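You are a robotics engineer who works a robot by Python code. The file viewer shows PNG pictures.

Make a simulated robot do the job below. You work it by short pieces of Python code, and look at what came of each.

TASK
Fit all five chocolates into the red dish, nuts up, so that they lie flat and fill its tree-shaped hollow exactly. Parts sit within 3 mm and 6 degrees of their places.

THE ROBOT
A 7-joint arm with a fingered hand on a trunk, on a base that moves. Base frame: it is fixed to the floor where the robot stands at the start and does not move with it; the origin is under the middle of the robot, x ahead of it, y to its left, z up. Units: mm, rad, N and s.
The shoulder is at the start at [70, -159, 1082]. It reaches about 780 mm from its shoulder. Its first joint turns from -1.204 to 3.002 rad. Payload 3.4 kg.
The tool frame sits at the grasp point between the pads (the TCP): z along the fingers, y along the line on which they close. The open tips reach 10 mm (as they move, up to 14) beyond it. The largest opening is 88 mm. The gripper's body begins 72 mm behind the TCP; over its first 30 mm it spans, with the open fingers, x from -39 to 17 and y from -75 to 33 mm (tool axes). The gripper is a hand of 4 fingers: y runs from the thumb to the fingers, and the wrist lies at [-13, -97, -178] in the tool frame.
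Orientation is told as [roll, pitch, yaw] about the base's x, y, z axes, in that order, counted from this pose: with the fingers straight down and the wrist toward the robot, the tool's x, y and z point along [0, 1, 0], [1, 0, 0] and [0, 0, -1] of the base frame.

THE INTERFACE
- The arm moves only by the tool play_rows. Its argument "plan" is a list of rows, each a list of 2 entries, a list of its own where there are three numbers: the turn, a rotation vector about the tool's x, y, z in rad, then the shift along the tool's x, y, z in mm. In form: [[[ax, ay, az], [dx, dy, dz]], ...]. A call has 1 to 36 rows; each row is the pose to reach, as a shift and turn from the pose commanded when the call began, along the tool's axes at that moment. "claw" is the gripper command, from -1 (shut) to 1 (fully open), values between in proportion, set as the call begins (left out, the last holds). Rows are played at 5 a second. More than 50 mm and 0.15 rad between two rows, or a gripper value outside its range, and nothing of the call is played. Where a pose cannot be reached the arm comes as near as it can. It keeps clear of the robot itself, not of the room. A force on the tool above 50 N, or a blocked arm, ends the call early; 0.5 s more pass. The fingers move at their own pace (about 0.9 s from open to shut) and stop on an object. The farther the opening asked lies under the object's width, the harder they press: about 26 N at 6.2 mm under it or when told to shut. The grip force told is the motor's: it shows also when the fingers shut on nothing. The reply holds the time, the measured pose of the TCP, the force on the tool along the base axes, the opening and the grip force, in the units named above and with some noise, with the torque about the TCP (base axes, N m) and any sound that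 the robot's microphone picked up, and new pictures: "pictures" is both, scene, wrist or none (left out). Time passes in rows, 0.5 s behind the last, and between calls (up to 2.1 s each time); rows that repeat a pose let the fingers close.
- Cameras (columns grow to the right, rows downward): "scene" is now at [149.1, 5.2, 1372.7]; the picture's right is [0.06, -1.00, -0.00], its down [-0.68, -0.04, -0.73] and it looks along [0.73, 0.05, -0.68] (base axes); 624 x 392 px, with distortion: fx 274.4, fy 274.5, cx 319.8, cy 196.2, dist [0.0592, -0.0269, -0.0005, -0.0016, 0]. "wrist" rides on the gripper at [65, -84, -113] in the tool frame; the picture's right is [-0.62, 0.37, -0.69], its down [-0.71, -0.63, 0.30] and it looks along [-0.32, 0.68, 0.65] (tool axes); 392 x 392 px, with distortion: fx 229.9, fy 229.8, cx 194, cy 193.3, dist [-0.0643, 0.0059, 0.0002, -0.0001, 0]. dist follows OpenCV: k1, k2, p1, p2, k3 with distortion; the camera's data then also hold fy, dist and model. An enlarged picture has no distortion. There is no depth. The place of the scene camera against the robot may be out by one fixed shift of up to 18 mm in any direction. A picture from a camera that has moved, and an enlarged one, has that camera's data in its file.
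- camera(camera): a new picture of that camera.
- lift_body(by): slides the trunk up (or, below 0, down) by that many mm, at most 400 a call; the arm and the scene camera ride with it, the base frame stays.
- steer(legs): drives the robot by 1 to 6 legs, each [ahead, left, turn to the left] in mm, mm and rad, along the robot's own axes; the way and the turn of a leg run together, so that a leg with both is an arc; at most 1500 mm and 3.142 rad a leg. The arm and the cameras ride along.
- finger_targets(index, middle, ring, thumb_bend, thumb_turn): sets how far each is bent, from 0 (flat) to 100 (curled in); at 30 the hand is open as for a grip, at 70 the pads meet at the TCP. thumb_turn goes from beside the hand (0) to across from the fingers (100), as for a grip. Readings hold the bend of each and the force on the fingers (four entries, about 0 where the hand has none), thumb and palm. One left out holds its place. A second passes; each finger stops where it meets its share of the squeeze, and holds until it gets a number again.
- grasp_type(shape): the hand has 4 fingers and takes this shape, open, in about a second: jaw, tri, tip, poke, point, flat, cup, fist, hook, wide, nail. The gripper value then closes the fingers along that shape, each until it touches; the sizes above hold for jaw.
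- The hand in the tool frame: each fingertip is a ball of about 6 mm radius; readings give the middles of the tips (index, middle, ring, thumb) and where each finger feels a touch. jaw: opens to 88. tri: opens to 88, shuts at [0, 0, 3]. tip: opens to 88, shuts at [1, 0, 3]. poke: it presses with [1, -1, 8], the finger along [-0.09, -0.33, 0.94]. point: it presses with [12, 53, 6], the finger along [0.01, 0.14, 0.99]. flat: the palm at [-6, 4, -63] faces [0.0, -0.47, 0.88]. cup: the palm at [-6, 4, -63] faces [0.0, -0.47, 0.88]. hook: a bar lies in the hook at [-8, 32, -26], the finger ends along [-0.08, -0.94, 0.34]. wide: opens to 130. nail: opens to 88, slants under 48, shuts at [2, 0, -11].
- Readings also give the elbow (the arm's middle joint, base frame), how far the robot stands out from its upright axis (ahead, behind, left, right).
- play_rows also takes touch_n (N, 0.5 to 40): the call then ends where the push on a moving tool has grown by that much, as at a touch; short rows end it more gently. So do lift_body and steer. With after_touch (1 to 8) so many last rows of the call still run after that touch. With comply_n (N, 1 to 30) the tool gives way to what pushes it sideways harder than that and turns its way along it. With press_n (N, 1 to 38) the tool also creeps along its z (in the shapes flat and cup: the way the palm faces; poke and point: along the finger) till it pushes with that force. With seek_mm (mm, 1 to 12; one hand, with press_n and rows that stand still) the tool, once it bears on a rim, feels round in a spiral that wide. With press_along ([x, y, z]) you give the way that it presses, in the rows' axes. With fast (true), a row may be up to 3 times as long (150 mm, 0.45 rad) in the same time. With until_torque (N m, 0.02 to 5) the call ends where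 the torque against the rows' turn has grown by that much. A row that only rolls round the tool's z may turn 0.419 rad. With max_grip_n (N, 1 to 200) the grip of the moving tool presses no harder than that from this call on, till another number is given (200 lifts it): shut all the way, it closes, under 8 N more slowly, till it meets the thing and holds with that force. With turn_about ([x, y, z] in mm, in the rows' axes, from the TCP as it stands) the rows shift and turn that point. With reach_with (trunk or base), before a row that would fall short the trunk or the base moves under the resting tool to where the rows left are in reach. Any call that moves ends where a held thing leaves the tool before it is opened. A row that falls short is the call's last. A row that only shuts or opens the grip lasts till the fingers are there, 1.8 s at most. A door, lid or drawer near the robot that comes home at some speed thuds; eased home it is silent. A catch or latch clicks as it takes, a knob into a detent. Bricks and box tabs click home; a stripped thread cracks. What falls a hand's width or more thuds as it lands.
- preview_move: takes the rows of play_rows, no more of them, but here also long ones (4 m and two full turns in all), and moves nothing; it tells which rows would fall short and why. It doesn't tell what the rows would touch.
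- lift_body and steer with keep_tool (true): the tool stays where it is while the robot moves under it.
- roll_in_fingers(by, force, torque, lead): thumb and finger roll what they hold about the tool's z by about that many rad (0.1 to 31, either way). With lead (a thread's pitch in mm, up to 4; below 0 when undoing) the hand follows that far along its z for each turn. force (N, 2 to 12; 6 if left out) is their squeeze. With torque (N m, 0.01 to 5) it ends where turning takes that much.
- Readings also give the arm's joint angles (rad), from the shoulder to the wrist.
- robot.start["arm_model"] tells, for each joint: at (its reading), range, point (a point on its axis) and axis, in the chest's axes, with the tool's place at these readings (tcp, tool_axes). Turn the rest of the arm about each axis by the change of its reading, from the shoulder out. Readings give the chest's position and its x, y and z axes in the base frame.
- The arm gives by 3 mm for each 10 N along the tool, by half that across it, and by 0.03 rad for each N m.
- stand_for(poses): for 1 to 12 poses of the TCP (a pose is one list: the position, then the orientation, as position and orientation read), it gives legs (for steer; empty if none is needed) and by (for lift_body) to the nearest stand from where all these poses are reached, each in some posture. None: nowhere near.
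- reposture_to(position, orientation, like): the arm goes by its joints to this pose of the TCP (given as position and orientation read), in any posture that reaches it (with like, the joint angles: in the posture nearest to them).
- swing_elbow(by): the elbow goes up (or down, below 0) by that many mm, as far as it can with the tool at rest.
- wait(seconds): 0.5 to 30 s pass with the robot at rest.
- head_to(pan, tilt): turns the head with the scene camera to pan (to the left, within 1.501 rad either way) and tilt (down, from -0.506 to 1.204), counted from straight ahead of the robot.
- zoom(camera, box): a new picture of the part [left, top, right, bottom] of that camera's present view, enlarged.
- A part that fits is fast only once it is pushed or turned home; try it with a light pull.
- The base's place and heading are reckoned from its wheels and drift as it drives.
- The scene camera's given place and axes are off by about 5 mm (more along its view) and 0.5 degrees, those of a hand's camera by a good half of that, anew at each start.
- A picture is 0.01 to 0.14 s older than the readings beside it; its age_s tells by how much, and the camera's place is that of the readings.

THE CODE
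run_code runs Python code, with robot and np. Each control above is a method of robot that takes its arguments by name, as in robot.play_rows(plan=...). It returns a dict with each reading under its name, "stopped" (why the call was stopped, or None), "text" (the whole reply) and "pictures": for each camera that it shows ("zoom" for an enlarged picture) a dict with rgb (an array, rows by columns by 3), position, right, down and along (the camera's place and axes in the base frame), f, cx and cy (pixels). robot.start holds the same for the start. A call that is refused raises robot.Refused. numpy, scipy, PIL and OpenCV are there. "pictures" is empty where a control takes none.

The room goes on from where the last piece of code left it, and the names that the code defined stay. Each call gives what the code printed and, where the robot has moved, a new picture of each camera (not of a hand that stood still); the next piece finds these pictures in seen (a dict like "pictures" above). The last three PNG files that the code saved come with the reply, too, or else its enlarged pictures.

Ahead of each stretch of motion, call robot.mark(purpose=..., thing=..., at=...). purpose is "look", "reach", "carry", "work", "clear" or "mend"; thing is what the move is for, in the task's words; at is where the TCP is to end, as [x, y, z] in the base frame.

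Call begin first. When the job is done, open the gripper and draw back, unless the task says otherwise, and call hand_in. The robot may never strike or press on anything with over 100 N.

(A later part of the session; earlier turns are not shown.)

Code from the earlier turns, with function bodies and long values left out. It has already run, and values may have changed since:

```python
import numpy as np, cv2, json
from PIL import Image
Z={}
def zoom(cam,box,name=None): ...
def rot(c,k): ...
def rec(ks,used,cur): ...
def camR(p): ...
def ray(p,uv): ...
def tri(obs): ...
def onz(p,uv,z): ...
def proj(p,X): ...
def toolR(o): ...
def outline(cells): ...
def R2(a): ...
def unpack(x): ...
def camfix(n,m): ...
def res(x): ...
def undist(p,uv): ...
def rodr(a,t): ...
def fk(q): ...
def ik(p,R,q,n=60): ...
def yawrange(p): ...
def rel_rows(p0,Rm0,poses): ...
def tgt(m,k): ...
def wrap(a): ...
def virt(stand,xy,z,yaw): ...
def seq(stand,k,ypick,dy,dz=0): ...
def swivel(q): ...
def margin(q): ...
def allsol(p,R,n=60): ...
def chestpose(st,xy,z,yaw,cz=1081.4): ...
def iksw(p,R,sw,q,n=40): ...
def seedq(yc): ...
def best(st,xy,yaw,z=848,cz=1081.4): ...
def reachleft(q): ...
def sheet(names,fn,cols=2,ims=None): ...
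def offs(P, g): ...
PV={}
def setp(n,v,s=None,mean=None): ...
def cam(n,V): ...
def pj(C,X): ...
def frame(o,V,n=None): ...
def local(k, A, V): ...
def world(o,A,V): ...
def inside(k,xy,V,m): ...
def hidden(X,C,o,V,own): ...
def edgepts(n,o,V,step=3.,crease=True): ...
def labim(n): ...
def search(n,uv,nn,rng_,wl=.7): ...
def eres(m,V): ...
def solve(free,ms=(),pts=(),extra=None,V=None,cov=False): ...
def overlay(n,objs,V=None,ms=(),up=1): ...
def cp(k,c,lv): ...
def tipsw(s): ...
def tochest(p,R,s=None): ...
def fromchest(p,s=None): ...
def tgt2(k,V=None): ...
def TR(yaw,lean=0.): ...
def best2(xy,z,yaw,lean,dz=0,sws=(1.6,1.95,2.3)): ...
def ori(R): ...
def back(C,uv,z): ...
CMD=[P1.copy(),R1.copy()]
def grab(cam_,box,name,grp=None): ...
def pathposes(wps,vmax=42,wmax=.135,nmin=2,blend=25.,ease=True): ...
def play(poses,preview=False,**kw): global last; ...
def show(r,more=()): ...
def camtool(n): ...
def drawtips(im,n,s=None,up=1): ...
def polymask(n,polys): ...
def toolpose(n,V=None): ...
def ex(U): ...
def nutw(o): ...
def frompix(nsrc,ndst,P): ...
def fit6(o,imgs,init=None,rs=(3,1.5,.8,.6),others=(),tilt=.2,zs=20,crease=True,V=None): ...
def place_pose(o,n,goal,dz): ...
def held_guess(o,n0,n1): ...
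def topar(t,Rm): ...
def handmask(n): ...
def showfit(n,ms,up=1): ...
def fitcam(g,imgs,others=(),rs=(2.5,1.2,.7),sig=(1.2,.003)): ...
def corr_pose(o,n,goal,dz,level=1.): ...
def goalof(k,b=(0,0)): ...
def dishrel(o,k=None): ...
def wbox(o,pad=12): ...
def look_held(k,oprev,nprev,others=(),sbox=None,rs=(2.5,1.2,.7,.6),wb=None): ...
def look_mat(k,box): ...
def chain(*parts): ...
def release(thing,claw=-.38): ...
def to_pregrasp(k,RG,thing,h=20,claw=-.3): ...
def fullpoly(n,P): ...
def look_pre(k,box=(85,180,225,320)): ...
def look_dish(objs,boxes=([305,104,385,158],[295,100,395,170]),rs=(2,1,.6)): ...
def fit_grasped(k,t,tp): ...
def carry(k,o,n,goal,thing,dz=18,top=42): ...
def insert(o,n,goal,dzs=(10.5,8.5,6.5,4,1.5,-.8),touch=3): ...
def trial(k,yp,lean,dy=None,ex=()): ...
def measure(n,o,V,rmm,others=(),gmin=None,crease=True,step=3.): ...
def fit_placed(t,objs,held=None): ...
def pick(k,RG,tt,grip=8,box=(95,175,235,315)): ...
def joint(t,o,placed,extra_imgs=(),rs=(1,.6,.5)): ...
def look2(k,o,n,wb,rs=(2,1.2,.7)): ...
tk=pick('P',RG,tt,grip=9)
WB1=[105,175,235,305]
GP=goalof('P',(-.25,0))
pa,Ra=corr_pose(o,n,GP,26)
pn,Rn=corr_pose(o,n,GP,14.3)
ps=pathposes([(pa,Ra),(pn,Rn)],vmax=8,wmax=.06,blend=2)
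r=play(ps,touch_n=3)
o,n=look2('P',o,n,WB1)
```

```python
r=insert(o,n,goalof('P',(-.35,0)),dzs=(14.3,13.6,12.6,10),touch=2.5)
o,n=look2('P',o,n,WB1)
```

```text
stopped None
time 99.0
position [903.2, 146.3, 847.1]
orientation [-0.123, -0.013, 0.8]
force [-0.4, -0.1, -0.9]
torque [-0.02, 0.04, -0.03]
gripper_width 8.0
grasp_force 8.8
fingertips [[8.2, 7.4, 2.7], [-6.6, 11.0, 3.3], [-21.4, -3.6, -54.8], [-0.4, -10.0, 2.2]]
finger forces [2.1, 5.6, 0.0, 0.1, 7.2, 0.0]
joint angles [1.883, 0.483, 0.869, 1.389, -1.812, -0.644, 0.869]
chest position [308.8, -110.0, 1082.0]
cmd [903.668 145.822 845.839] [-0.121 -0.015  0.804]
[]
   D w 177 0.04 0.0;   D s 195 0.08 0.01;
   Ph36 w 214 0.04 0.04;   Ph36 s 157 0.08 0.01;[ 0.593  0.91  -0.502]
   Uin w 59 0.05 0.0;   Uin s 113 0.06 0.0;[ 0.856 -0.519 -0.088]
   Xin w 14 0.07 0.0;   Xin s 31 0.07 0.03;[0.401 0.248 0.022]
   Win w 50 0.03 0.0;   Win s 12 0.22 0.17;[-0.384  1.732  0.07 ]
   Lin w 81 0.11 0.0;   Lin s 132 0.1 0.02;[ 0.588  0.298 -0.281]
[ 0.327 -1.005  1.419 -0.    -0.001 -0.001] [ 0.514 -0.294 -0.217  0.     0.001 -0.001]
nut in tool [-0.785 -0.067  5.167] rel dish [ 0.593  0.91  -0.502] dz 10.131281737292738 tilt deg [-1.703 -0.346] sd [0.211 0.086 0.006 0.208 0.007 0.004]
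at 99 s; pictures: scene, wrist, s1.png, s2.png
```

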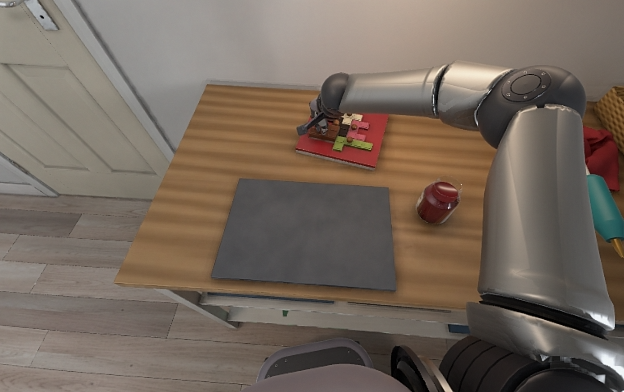

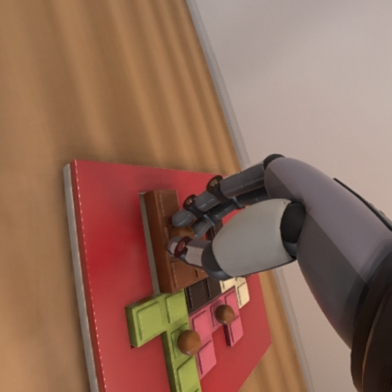

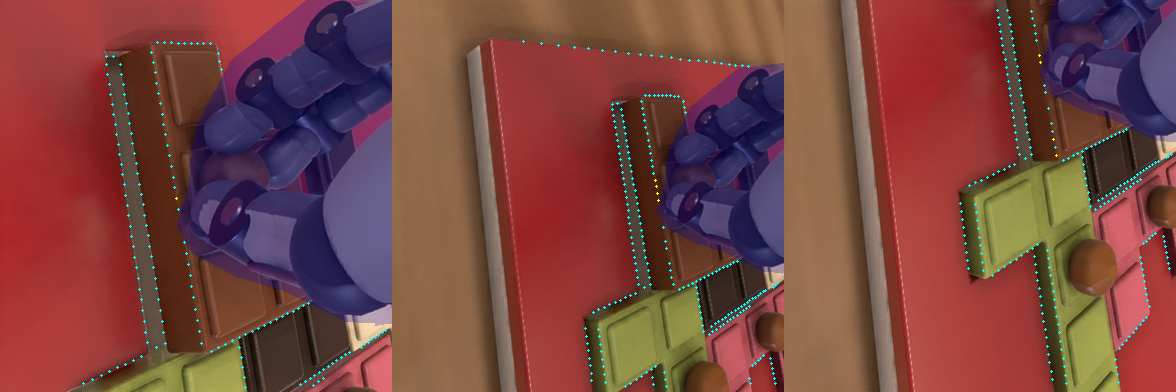

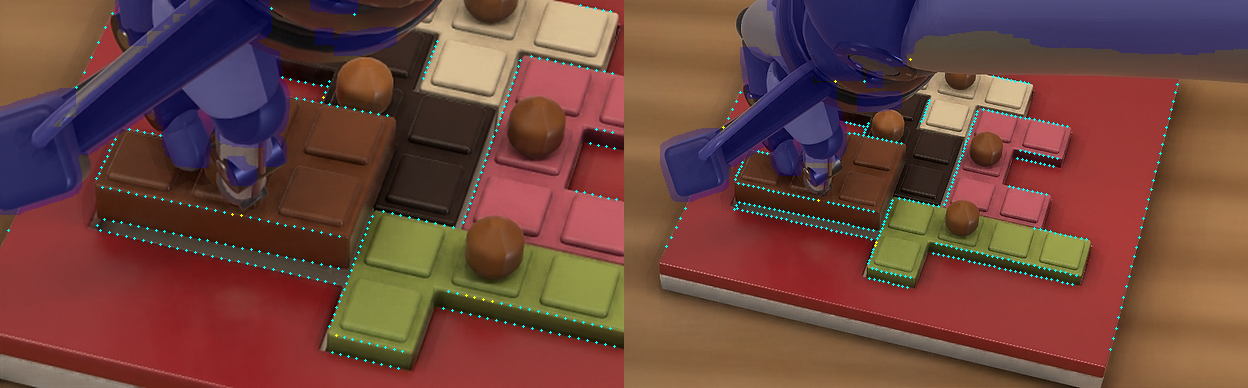

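```python
r=insert(o,n,goalof('P',(-.1,.1)),dzs=(9.7,8.8,7.2,5.0),touch=2.5)
o,n=look2('P',o,n,WB1)
```

```text
stopped None
time 100.2
position [902.8, 145.3, 840.9]
orientation [-0.096, -0.033, 0.814]
force [0.5, 0.3, -1.2]
torque [0.02, -0.01, 0.0]
gripper_width 8.1
grasp_force 9.3
fingertips [[8.2, 7.4, 2.7], [-7.3, 10.5, 3.3], [-21.4, -3.6, -54.8], [0.9, -9.9, 2.1]]
finger forces [3.5, 5.5, 0.0, 0.0, 6.6, 0.0]
joint angles [1.874, 0.504, 0.864, 1.405, -1.836, -0.6, 0.888]
chest position [308.9, -110.1, 1082.0]
cmd [902.931 145.671 840.75 ] [-0.096 -0.032  0.812]
[]
   D w 146 0.03 0.01;   D s 186 0.08 0.04;
   Ph37 w 132 0.1 0.2;   Ph37 s 69 0.3 0.41;[ 0.028 -0.45  -1.09 ]
   Uin w 36 0.04 0.0;   Uin s 113 0.07 0.0;[ 0.825 -0.464 -0.06 ]
   Xin w 3 0.08 0.0;   Xin s 16 0.17 0.25;[ 0.56   0.248 -0.32 ]
   Win w 54 0.04 0.0;   Win s 44 0.24 0.3;[-0.371  1.27   0.084]
   Lin w 76 0.13 0.0;   Lin s 144 0.09 0.01;[ 0.559  0.294 -0.204]
[ 0.396 -1.799  0.707 -0.001 -0.001 -0.001] [ 0.546  0.205 -0.402 -0.     0.001 -0.   ]
nut in tool [-0.091  1.032  5.11 ] rel dish [ 0.028 -0.45  -1.09 ] dz 4.673061134509226 tilt deg [-1.884  2.58 ] sd [0.319 0.094 0.005 0.276 0.009 0.006]
at 100 s; pictures: scene, wrist, s1.png, s2.png
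```

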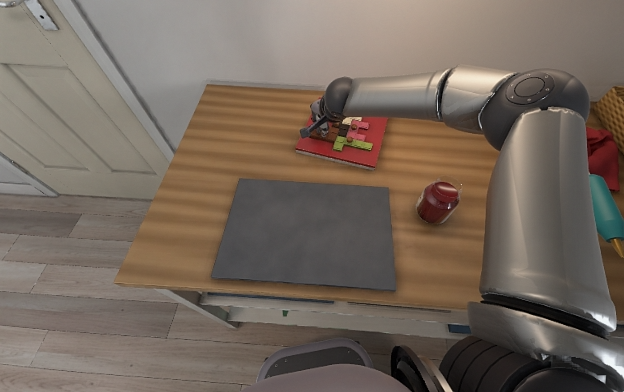

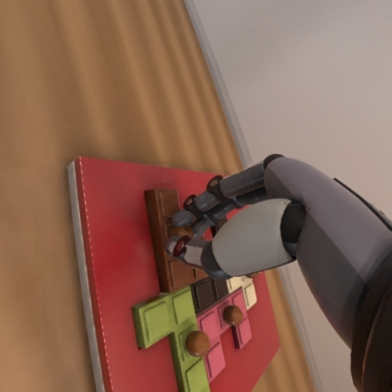

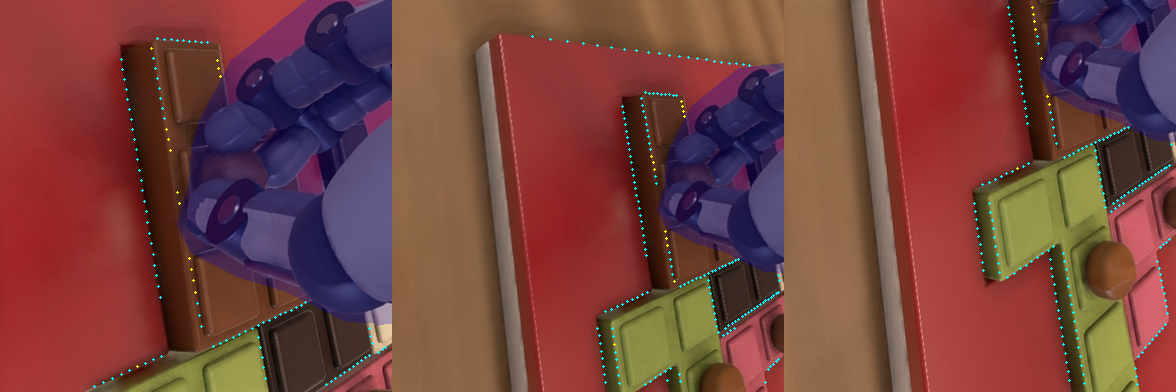

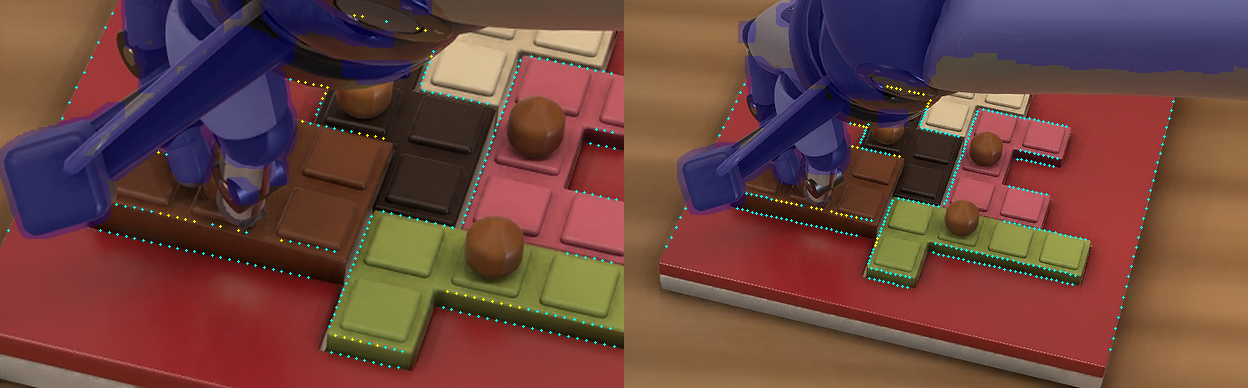

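```python
a=zoom('wrist',[130,178,190,238])['rgb'];b=zoom('wrist',[140,245,200,305])['rgb'];c=zoom('scene',[305,122,347,148])['rgb']
gam=lambda im:(255*(im/255.)**.6).astype(np.uint8)
sheet(None,'s1.png',2,[cv2.resize(gam(x),None,fx=1.5,fy=1.5,interpolation=cv2.INTER_CUBIC) for x in(a,b)]);Image.fromarray(cv2.resize(gam(c),None,fx=2,fy=2,interpolation=cv2.INTER_CUBIC)).save('s2.png')
```

```text
at 100 s; pictures: s1.png, s2.png
```

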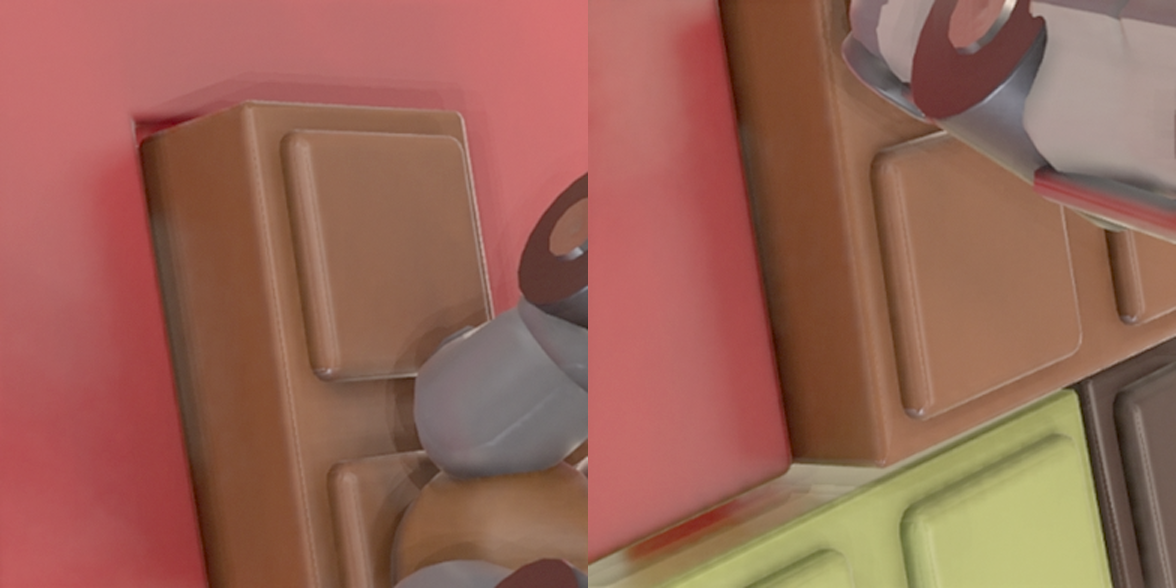

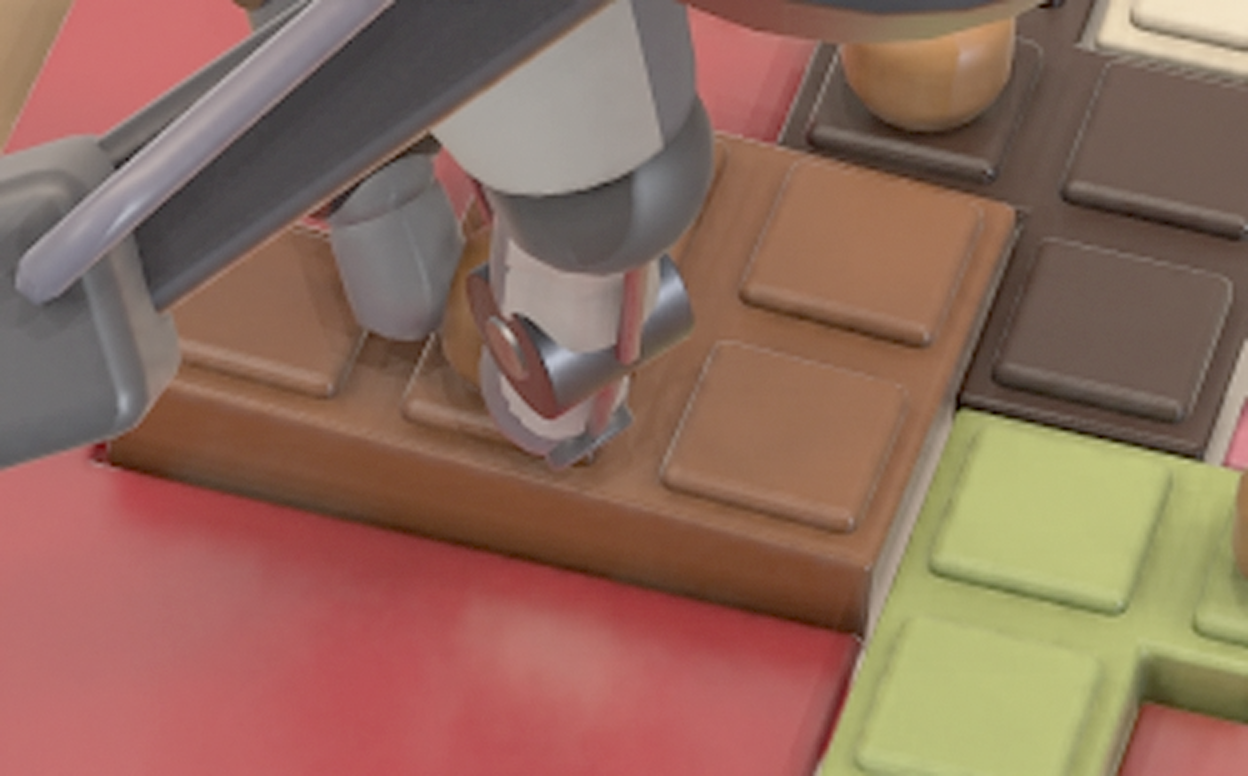

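```python
GP=goalof('P',(-.1,.15))
ps=[corr_pose(o,n,GP,dz,level=.6) for dz in(4.5,3.5,1.8,0)]
r=play(ps,touch_n=2.5);show(r)
o,n=look2('P',o,n,WB1)
```

```text
stopped None
time 101.6
position [901.8, 144.8, 836.1]
orientation [-0.099, -0.063, 0.833]
force [0.5, 0.5, 1.1]
torque [0.02, -0.02, 0.01]
gripper_width 9.8
grasp_force 8.4
fingertips [[7.9, 8.5, 3.7], [-7.5, 10.4, 2.6], [-21.4, -3.6, -54.8], [0.0, -9.6, 1.9]]
finger forces [1.7, 5.1, 0.1, 0.1, 5.8, 0.0]
joint angles [1.869, 0.518, 0.852, 1.431, -1.92, -0.564, 0.948]
chest position [308.7, -110.1, 1082.0]
cmd [902.851 145.343 836.057] [-0.102 -0.065  0.831]
[]
   D w 137 0.02 0.02;   D s 177 0.08 0.03;
   Ph38 w 127 0.06 0.04;   Ph38 s 66 0.07 0.02;[ 0.393 -0.271 -1.038]
   Uin w 11 0.02 0.0;   Uin s 89 0.07 0.06;[ 0.824 -0.493 -0.095]
[ 0.56   0.248 -0.32 ]
   Win w 40 0.05 0.0;   Win s 8 0.59 0.88;[-0.145  1.272  0.485]
   Lin w 72 0.11 0.0;   Lin s 147 0.11 0.02;[ 0.53   0.269 -0.176]
[-0.485 -1.428  1.283 -0.001  0.001 -0.001] [ 0.46  -0.035 -0.333  0.     0.001 -0.   ]
nut in tool [-0.539 -0.105  4.884] rel dish [ 0.393 -0.271 -1.038] dz 0.29543841750773936 tilt deg [ 0.227 -1.012] sd [0.299 0.097 0.01  0.275 0.011 0.004]
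at 102 s; pictures: scene, wrist, s1.png, s2.png
```

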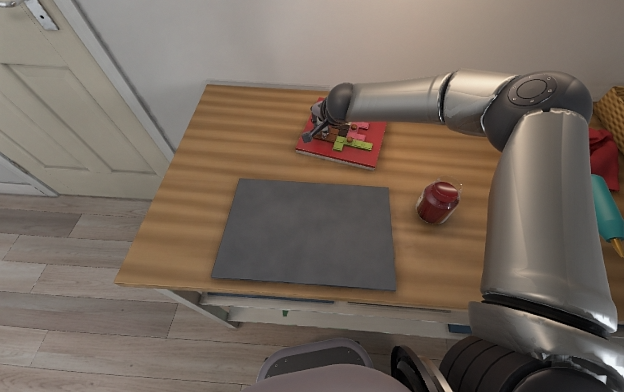

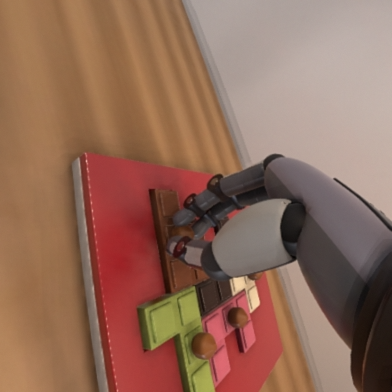

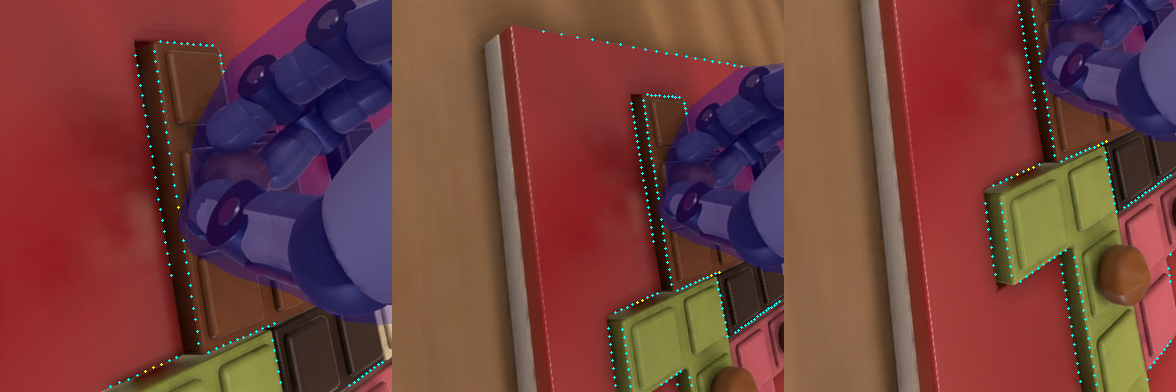

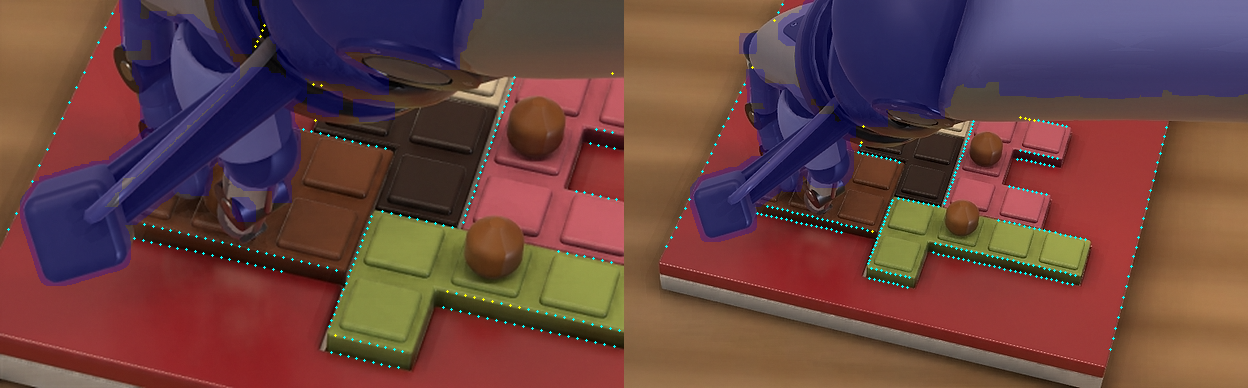

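```python
setp('Pin',PV[o][:3]);PLACED=['Uin','Xin','Win','Lin','Pin']
r=release('the brown chocolate',claw=-.45);print(r['gripper_width'],r['force'],r['finger forces'])
p0=CMD[0].copy();pe=np.array([880,-10,950.]);Re=TR(.8,0)
ps=pathposes([(p0+[0,-5,40],CMD[1].copy()),(pe,Re)],vmax=40,blend=20);print(play(ps,preview=True))
robot.mark(purpose='clear',thing='the red dish',at=pe.tolist())
r=play(ps,claw=1);show(r)
```

```text
26.0 [-0.5, 0.2, -0.7] [0.1, 0.0, 0.0, 0.0, 0.1, 0.0]
every row is in reach
fingertips at the last pose, as now bent (base frame): [[887.0, 9.0, 947.0], [898.0, -2.0, 947.0], [891.0, -29.0, 997.0], [867.0, -24.0, 948.0]]
stopped None
time 106.3
position [880.8, -10.5, 949.0]
orientation [0.002, -0.001, 0.806]
force [-0.7, -0.2, 0.2]
torque [-0.03, 0.01, 0.01]
gripper_width 80.4
grasp_force 0.1
fingertips [[7.0, 49.3, 1.5], [-7.4, 50.2, 3.0], [-20.5, -5.7, -46.8], [-0.1, -50.2, 1.0]]
finger forces [0.1, 0.0, 0.0, 0.0, 0.0, 0.0]
joint angles [2.327, 1.091, 0.794, 1.845, -1.573, -0.817, 0.496]
chest position [308.9, -109.1, 1080.1]
cmd [880. -10. 950.] [0.  0.  0.8]
[]
at 106 s; pictures: scene, wrist
```

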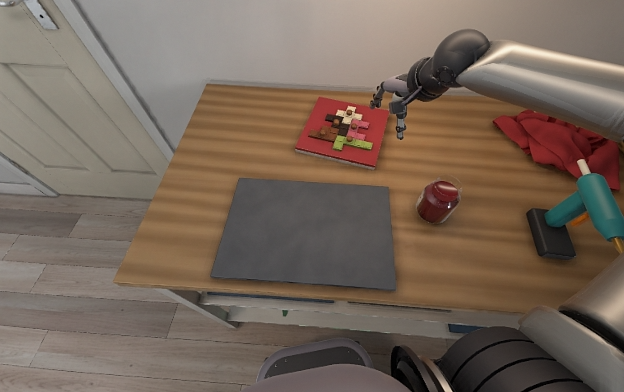

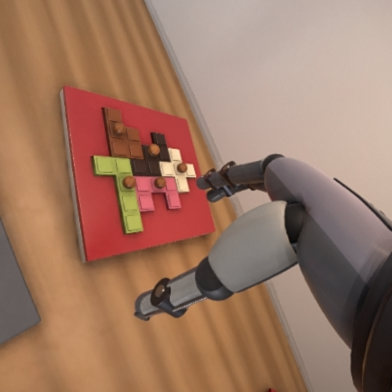

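```python
grab('scene',[303,102,383,156],'zs1','gzs');grab('scene',[293,96,397,170],'zs2','gzs');grab('scene',[305,118,355,152],'zs3','gzs');grab('scene',[330,120,380,154],'zs4','gzs');grab('scene',[322,102,374,136],'zs5','gzs')
grab('wrist',[45,80,230,265],'zw1','gzw');grab('wrist',[85,100,175,190],'zw2','gzw');grab('wrist',[88,150,178,240],'zw3','gzw');grab('wrist',[125,130,205,212],'zw4','gzw')
SN=['zs1','zs2','zs3','zs4','zs5'];WN=['zw1','zw2','zw3','zw4']
for n_ in WN: polymask(n_,[fullpoly(n_,[(193,178),(215,160),(392,140),(392,392),(200,392),(200,200)])])
fitcam('gzs',SN,PLACED);fitcam('gzw',WN,PLACED,rs=(3,1.5,.7))
FIN=[]
for ob in PLACED:
    f=ob[0]+'fin';setp(f,[*PV[ob],PV['zf'][0],0,0],[3,3,.1,5,.1,.1]);FIN.append(f)
objs=['D']+FIN
for rmm in(1.2,.7,.5):
    ms=[m for m in(measure(n_,ob,PV,rmm,step=3,others=objs,crease=(ob[0]!='W')) for n_ in SN+WN for ob in objs) if m is not None and len(m['A'])]
    sd=solve(['gzs','gzw']+FIN,ms,cov=True)
for f in FIN: print(f,'offset mm, deg',dishrel(f),'height',round(PV[f][3]-PV['zf'][0],2),'+-',sd[f][3].round(2),'tilt',np.degrees(PV[f][4:]).round(1))
print('camera corrections',PV['gzs'],PV['gzw'])
Image.fromarray(cv2.resize(Z['zs1']['rgb'],None,fx=2,fy=2,interpolation=cv2.INTER_CUBIC)).save('s1.png')
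sheet(WN,'s2.png',2)
a=zoom('scene',[400,165,490,235])['rgb'];sheet(None,'s3.png',2,[Z['ajar']['rgb'],a])
```

```text
gzs [-0.271  0.32  -0.421 -0.    -0.     0.   ] n 427 med 0.05 out 0.0
gzw [-0.481 -0.814  2.211 -0.    -0.    -0.001] n 250 med 0.05 out 0.0
Ufin offset mm, deg [ 0.803 -0.56  -0.09 ] height 0.01 +- 0.36 tilt [-0.1 -0.1]
Xfin offset mm, deg [ 0.284 -0.099  0.273] height 0.38 +- 0.36 tilt [ 0.1 -0. ]
Wfin offset mm, deg [0.428 0.066 0.043] height 0.63 +- 0.34 tilt [-1.3 -0.4]
Lfin offset mm, deg [ 0.49   0.296 -0.304] height 0.09 +- 0.27 tilt [-0.  -0.6]
Pfin offset mm, deg [ 0.234  0.049 -0.756] height -0.14 +- 0.28 tilt [ 0.2 -0.3]
camera corrections [-0.428  0.241 -0.471 -0.    -0.     0.   ] [-0.866 -0.577  2.597 -0.001 -0.001 -0.   ]
at 114 s; pictures: s1.png, s2.png, s3.png
```

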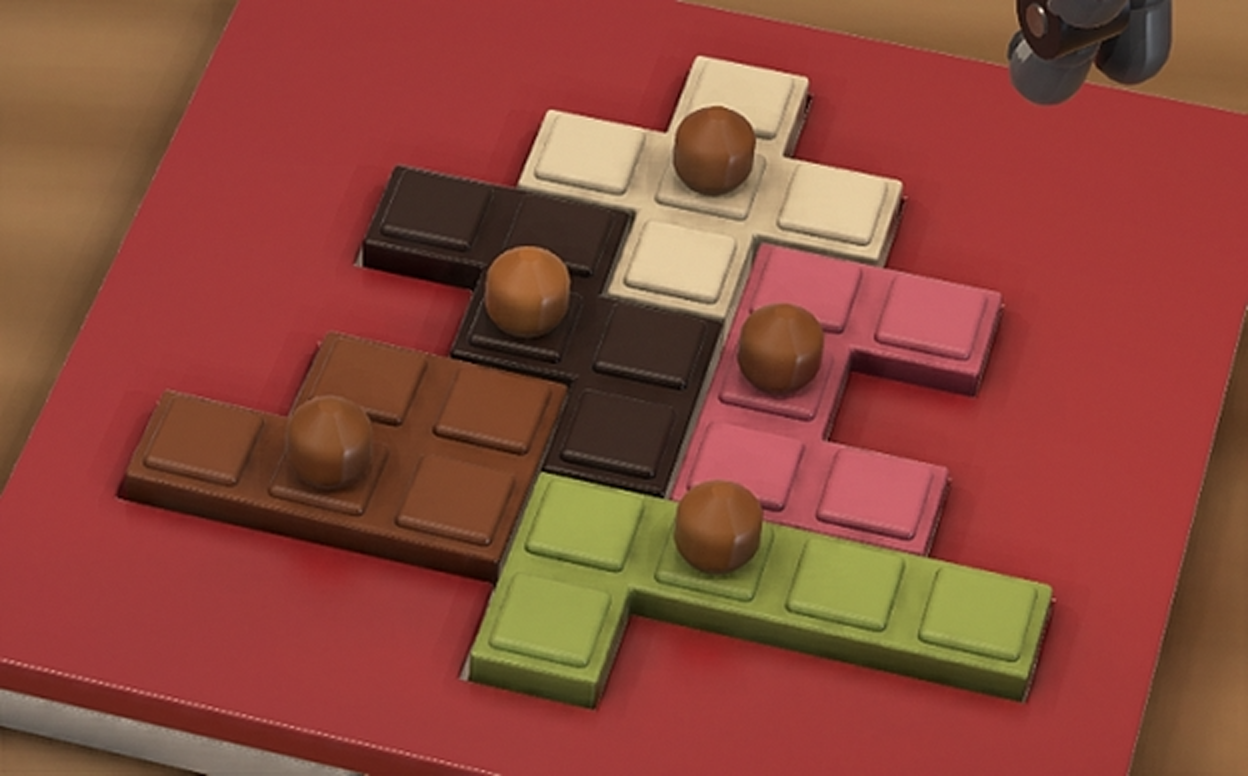

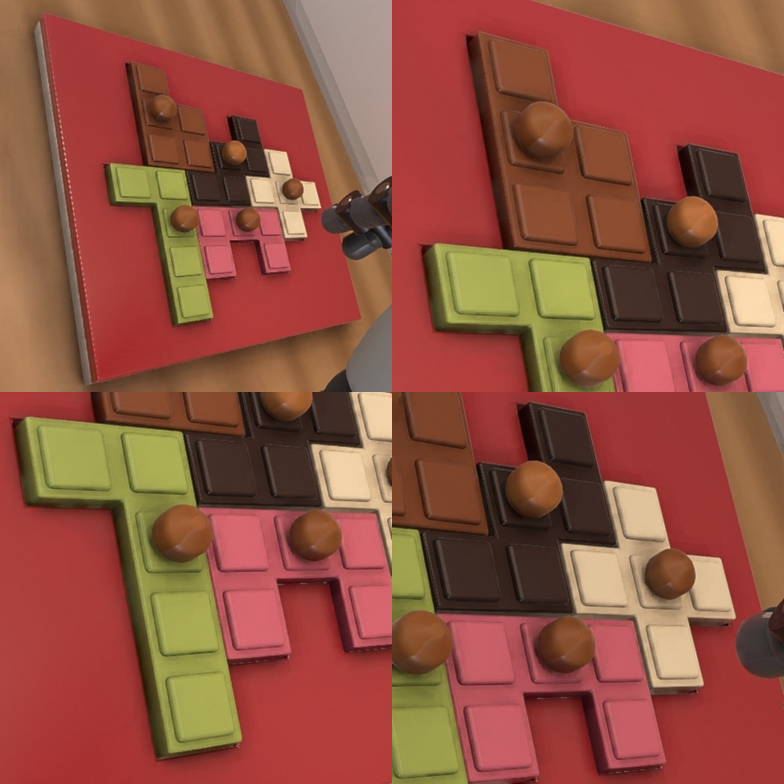

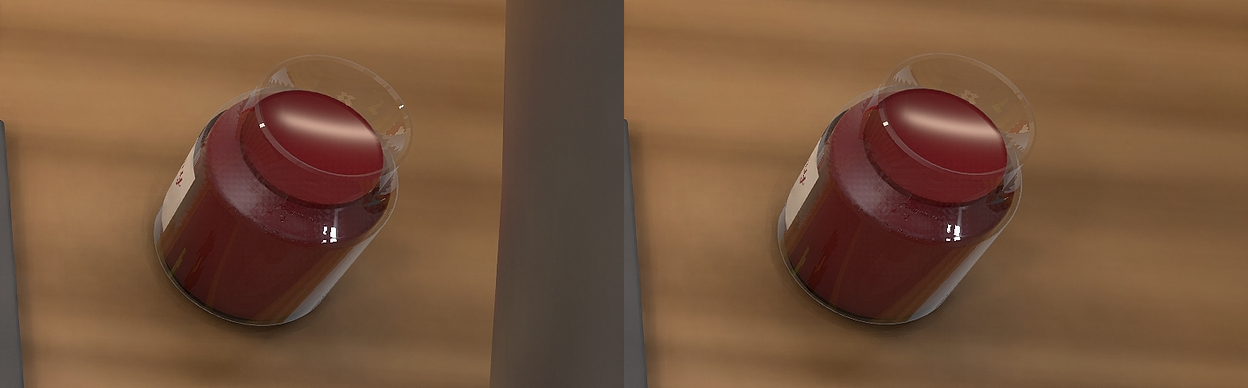

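Request:
hand_in()

```text
Handed in.
```

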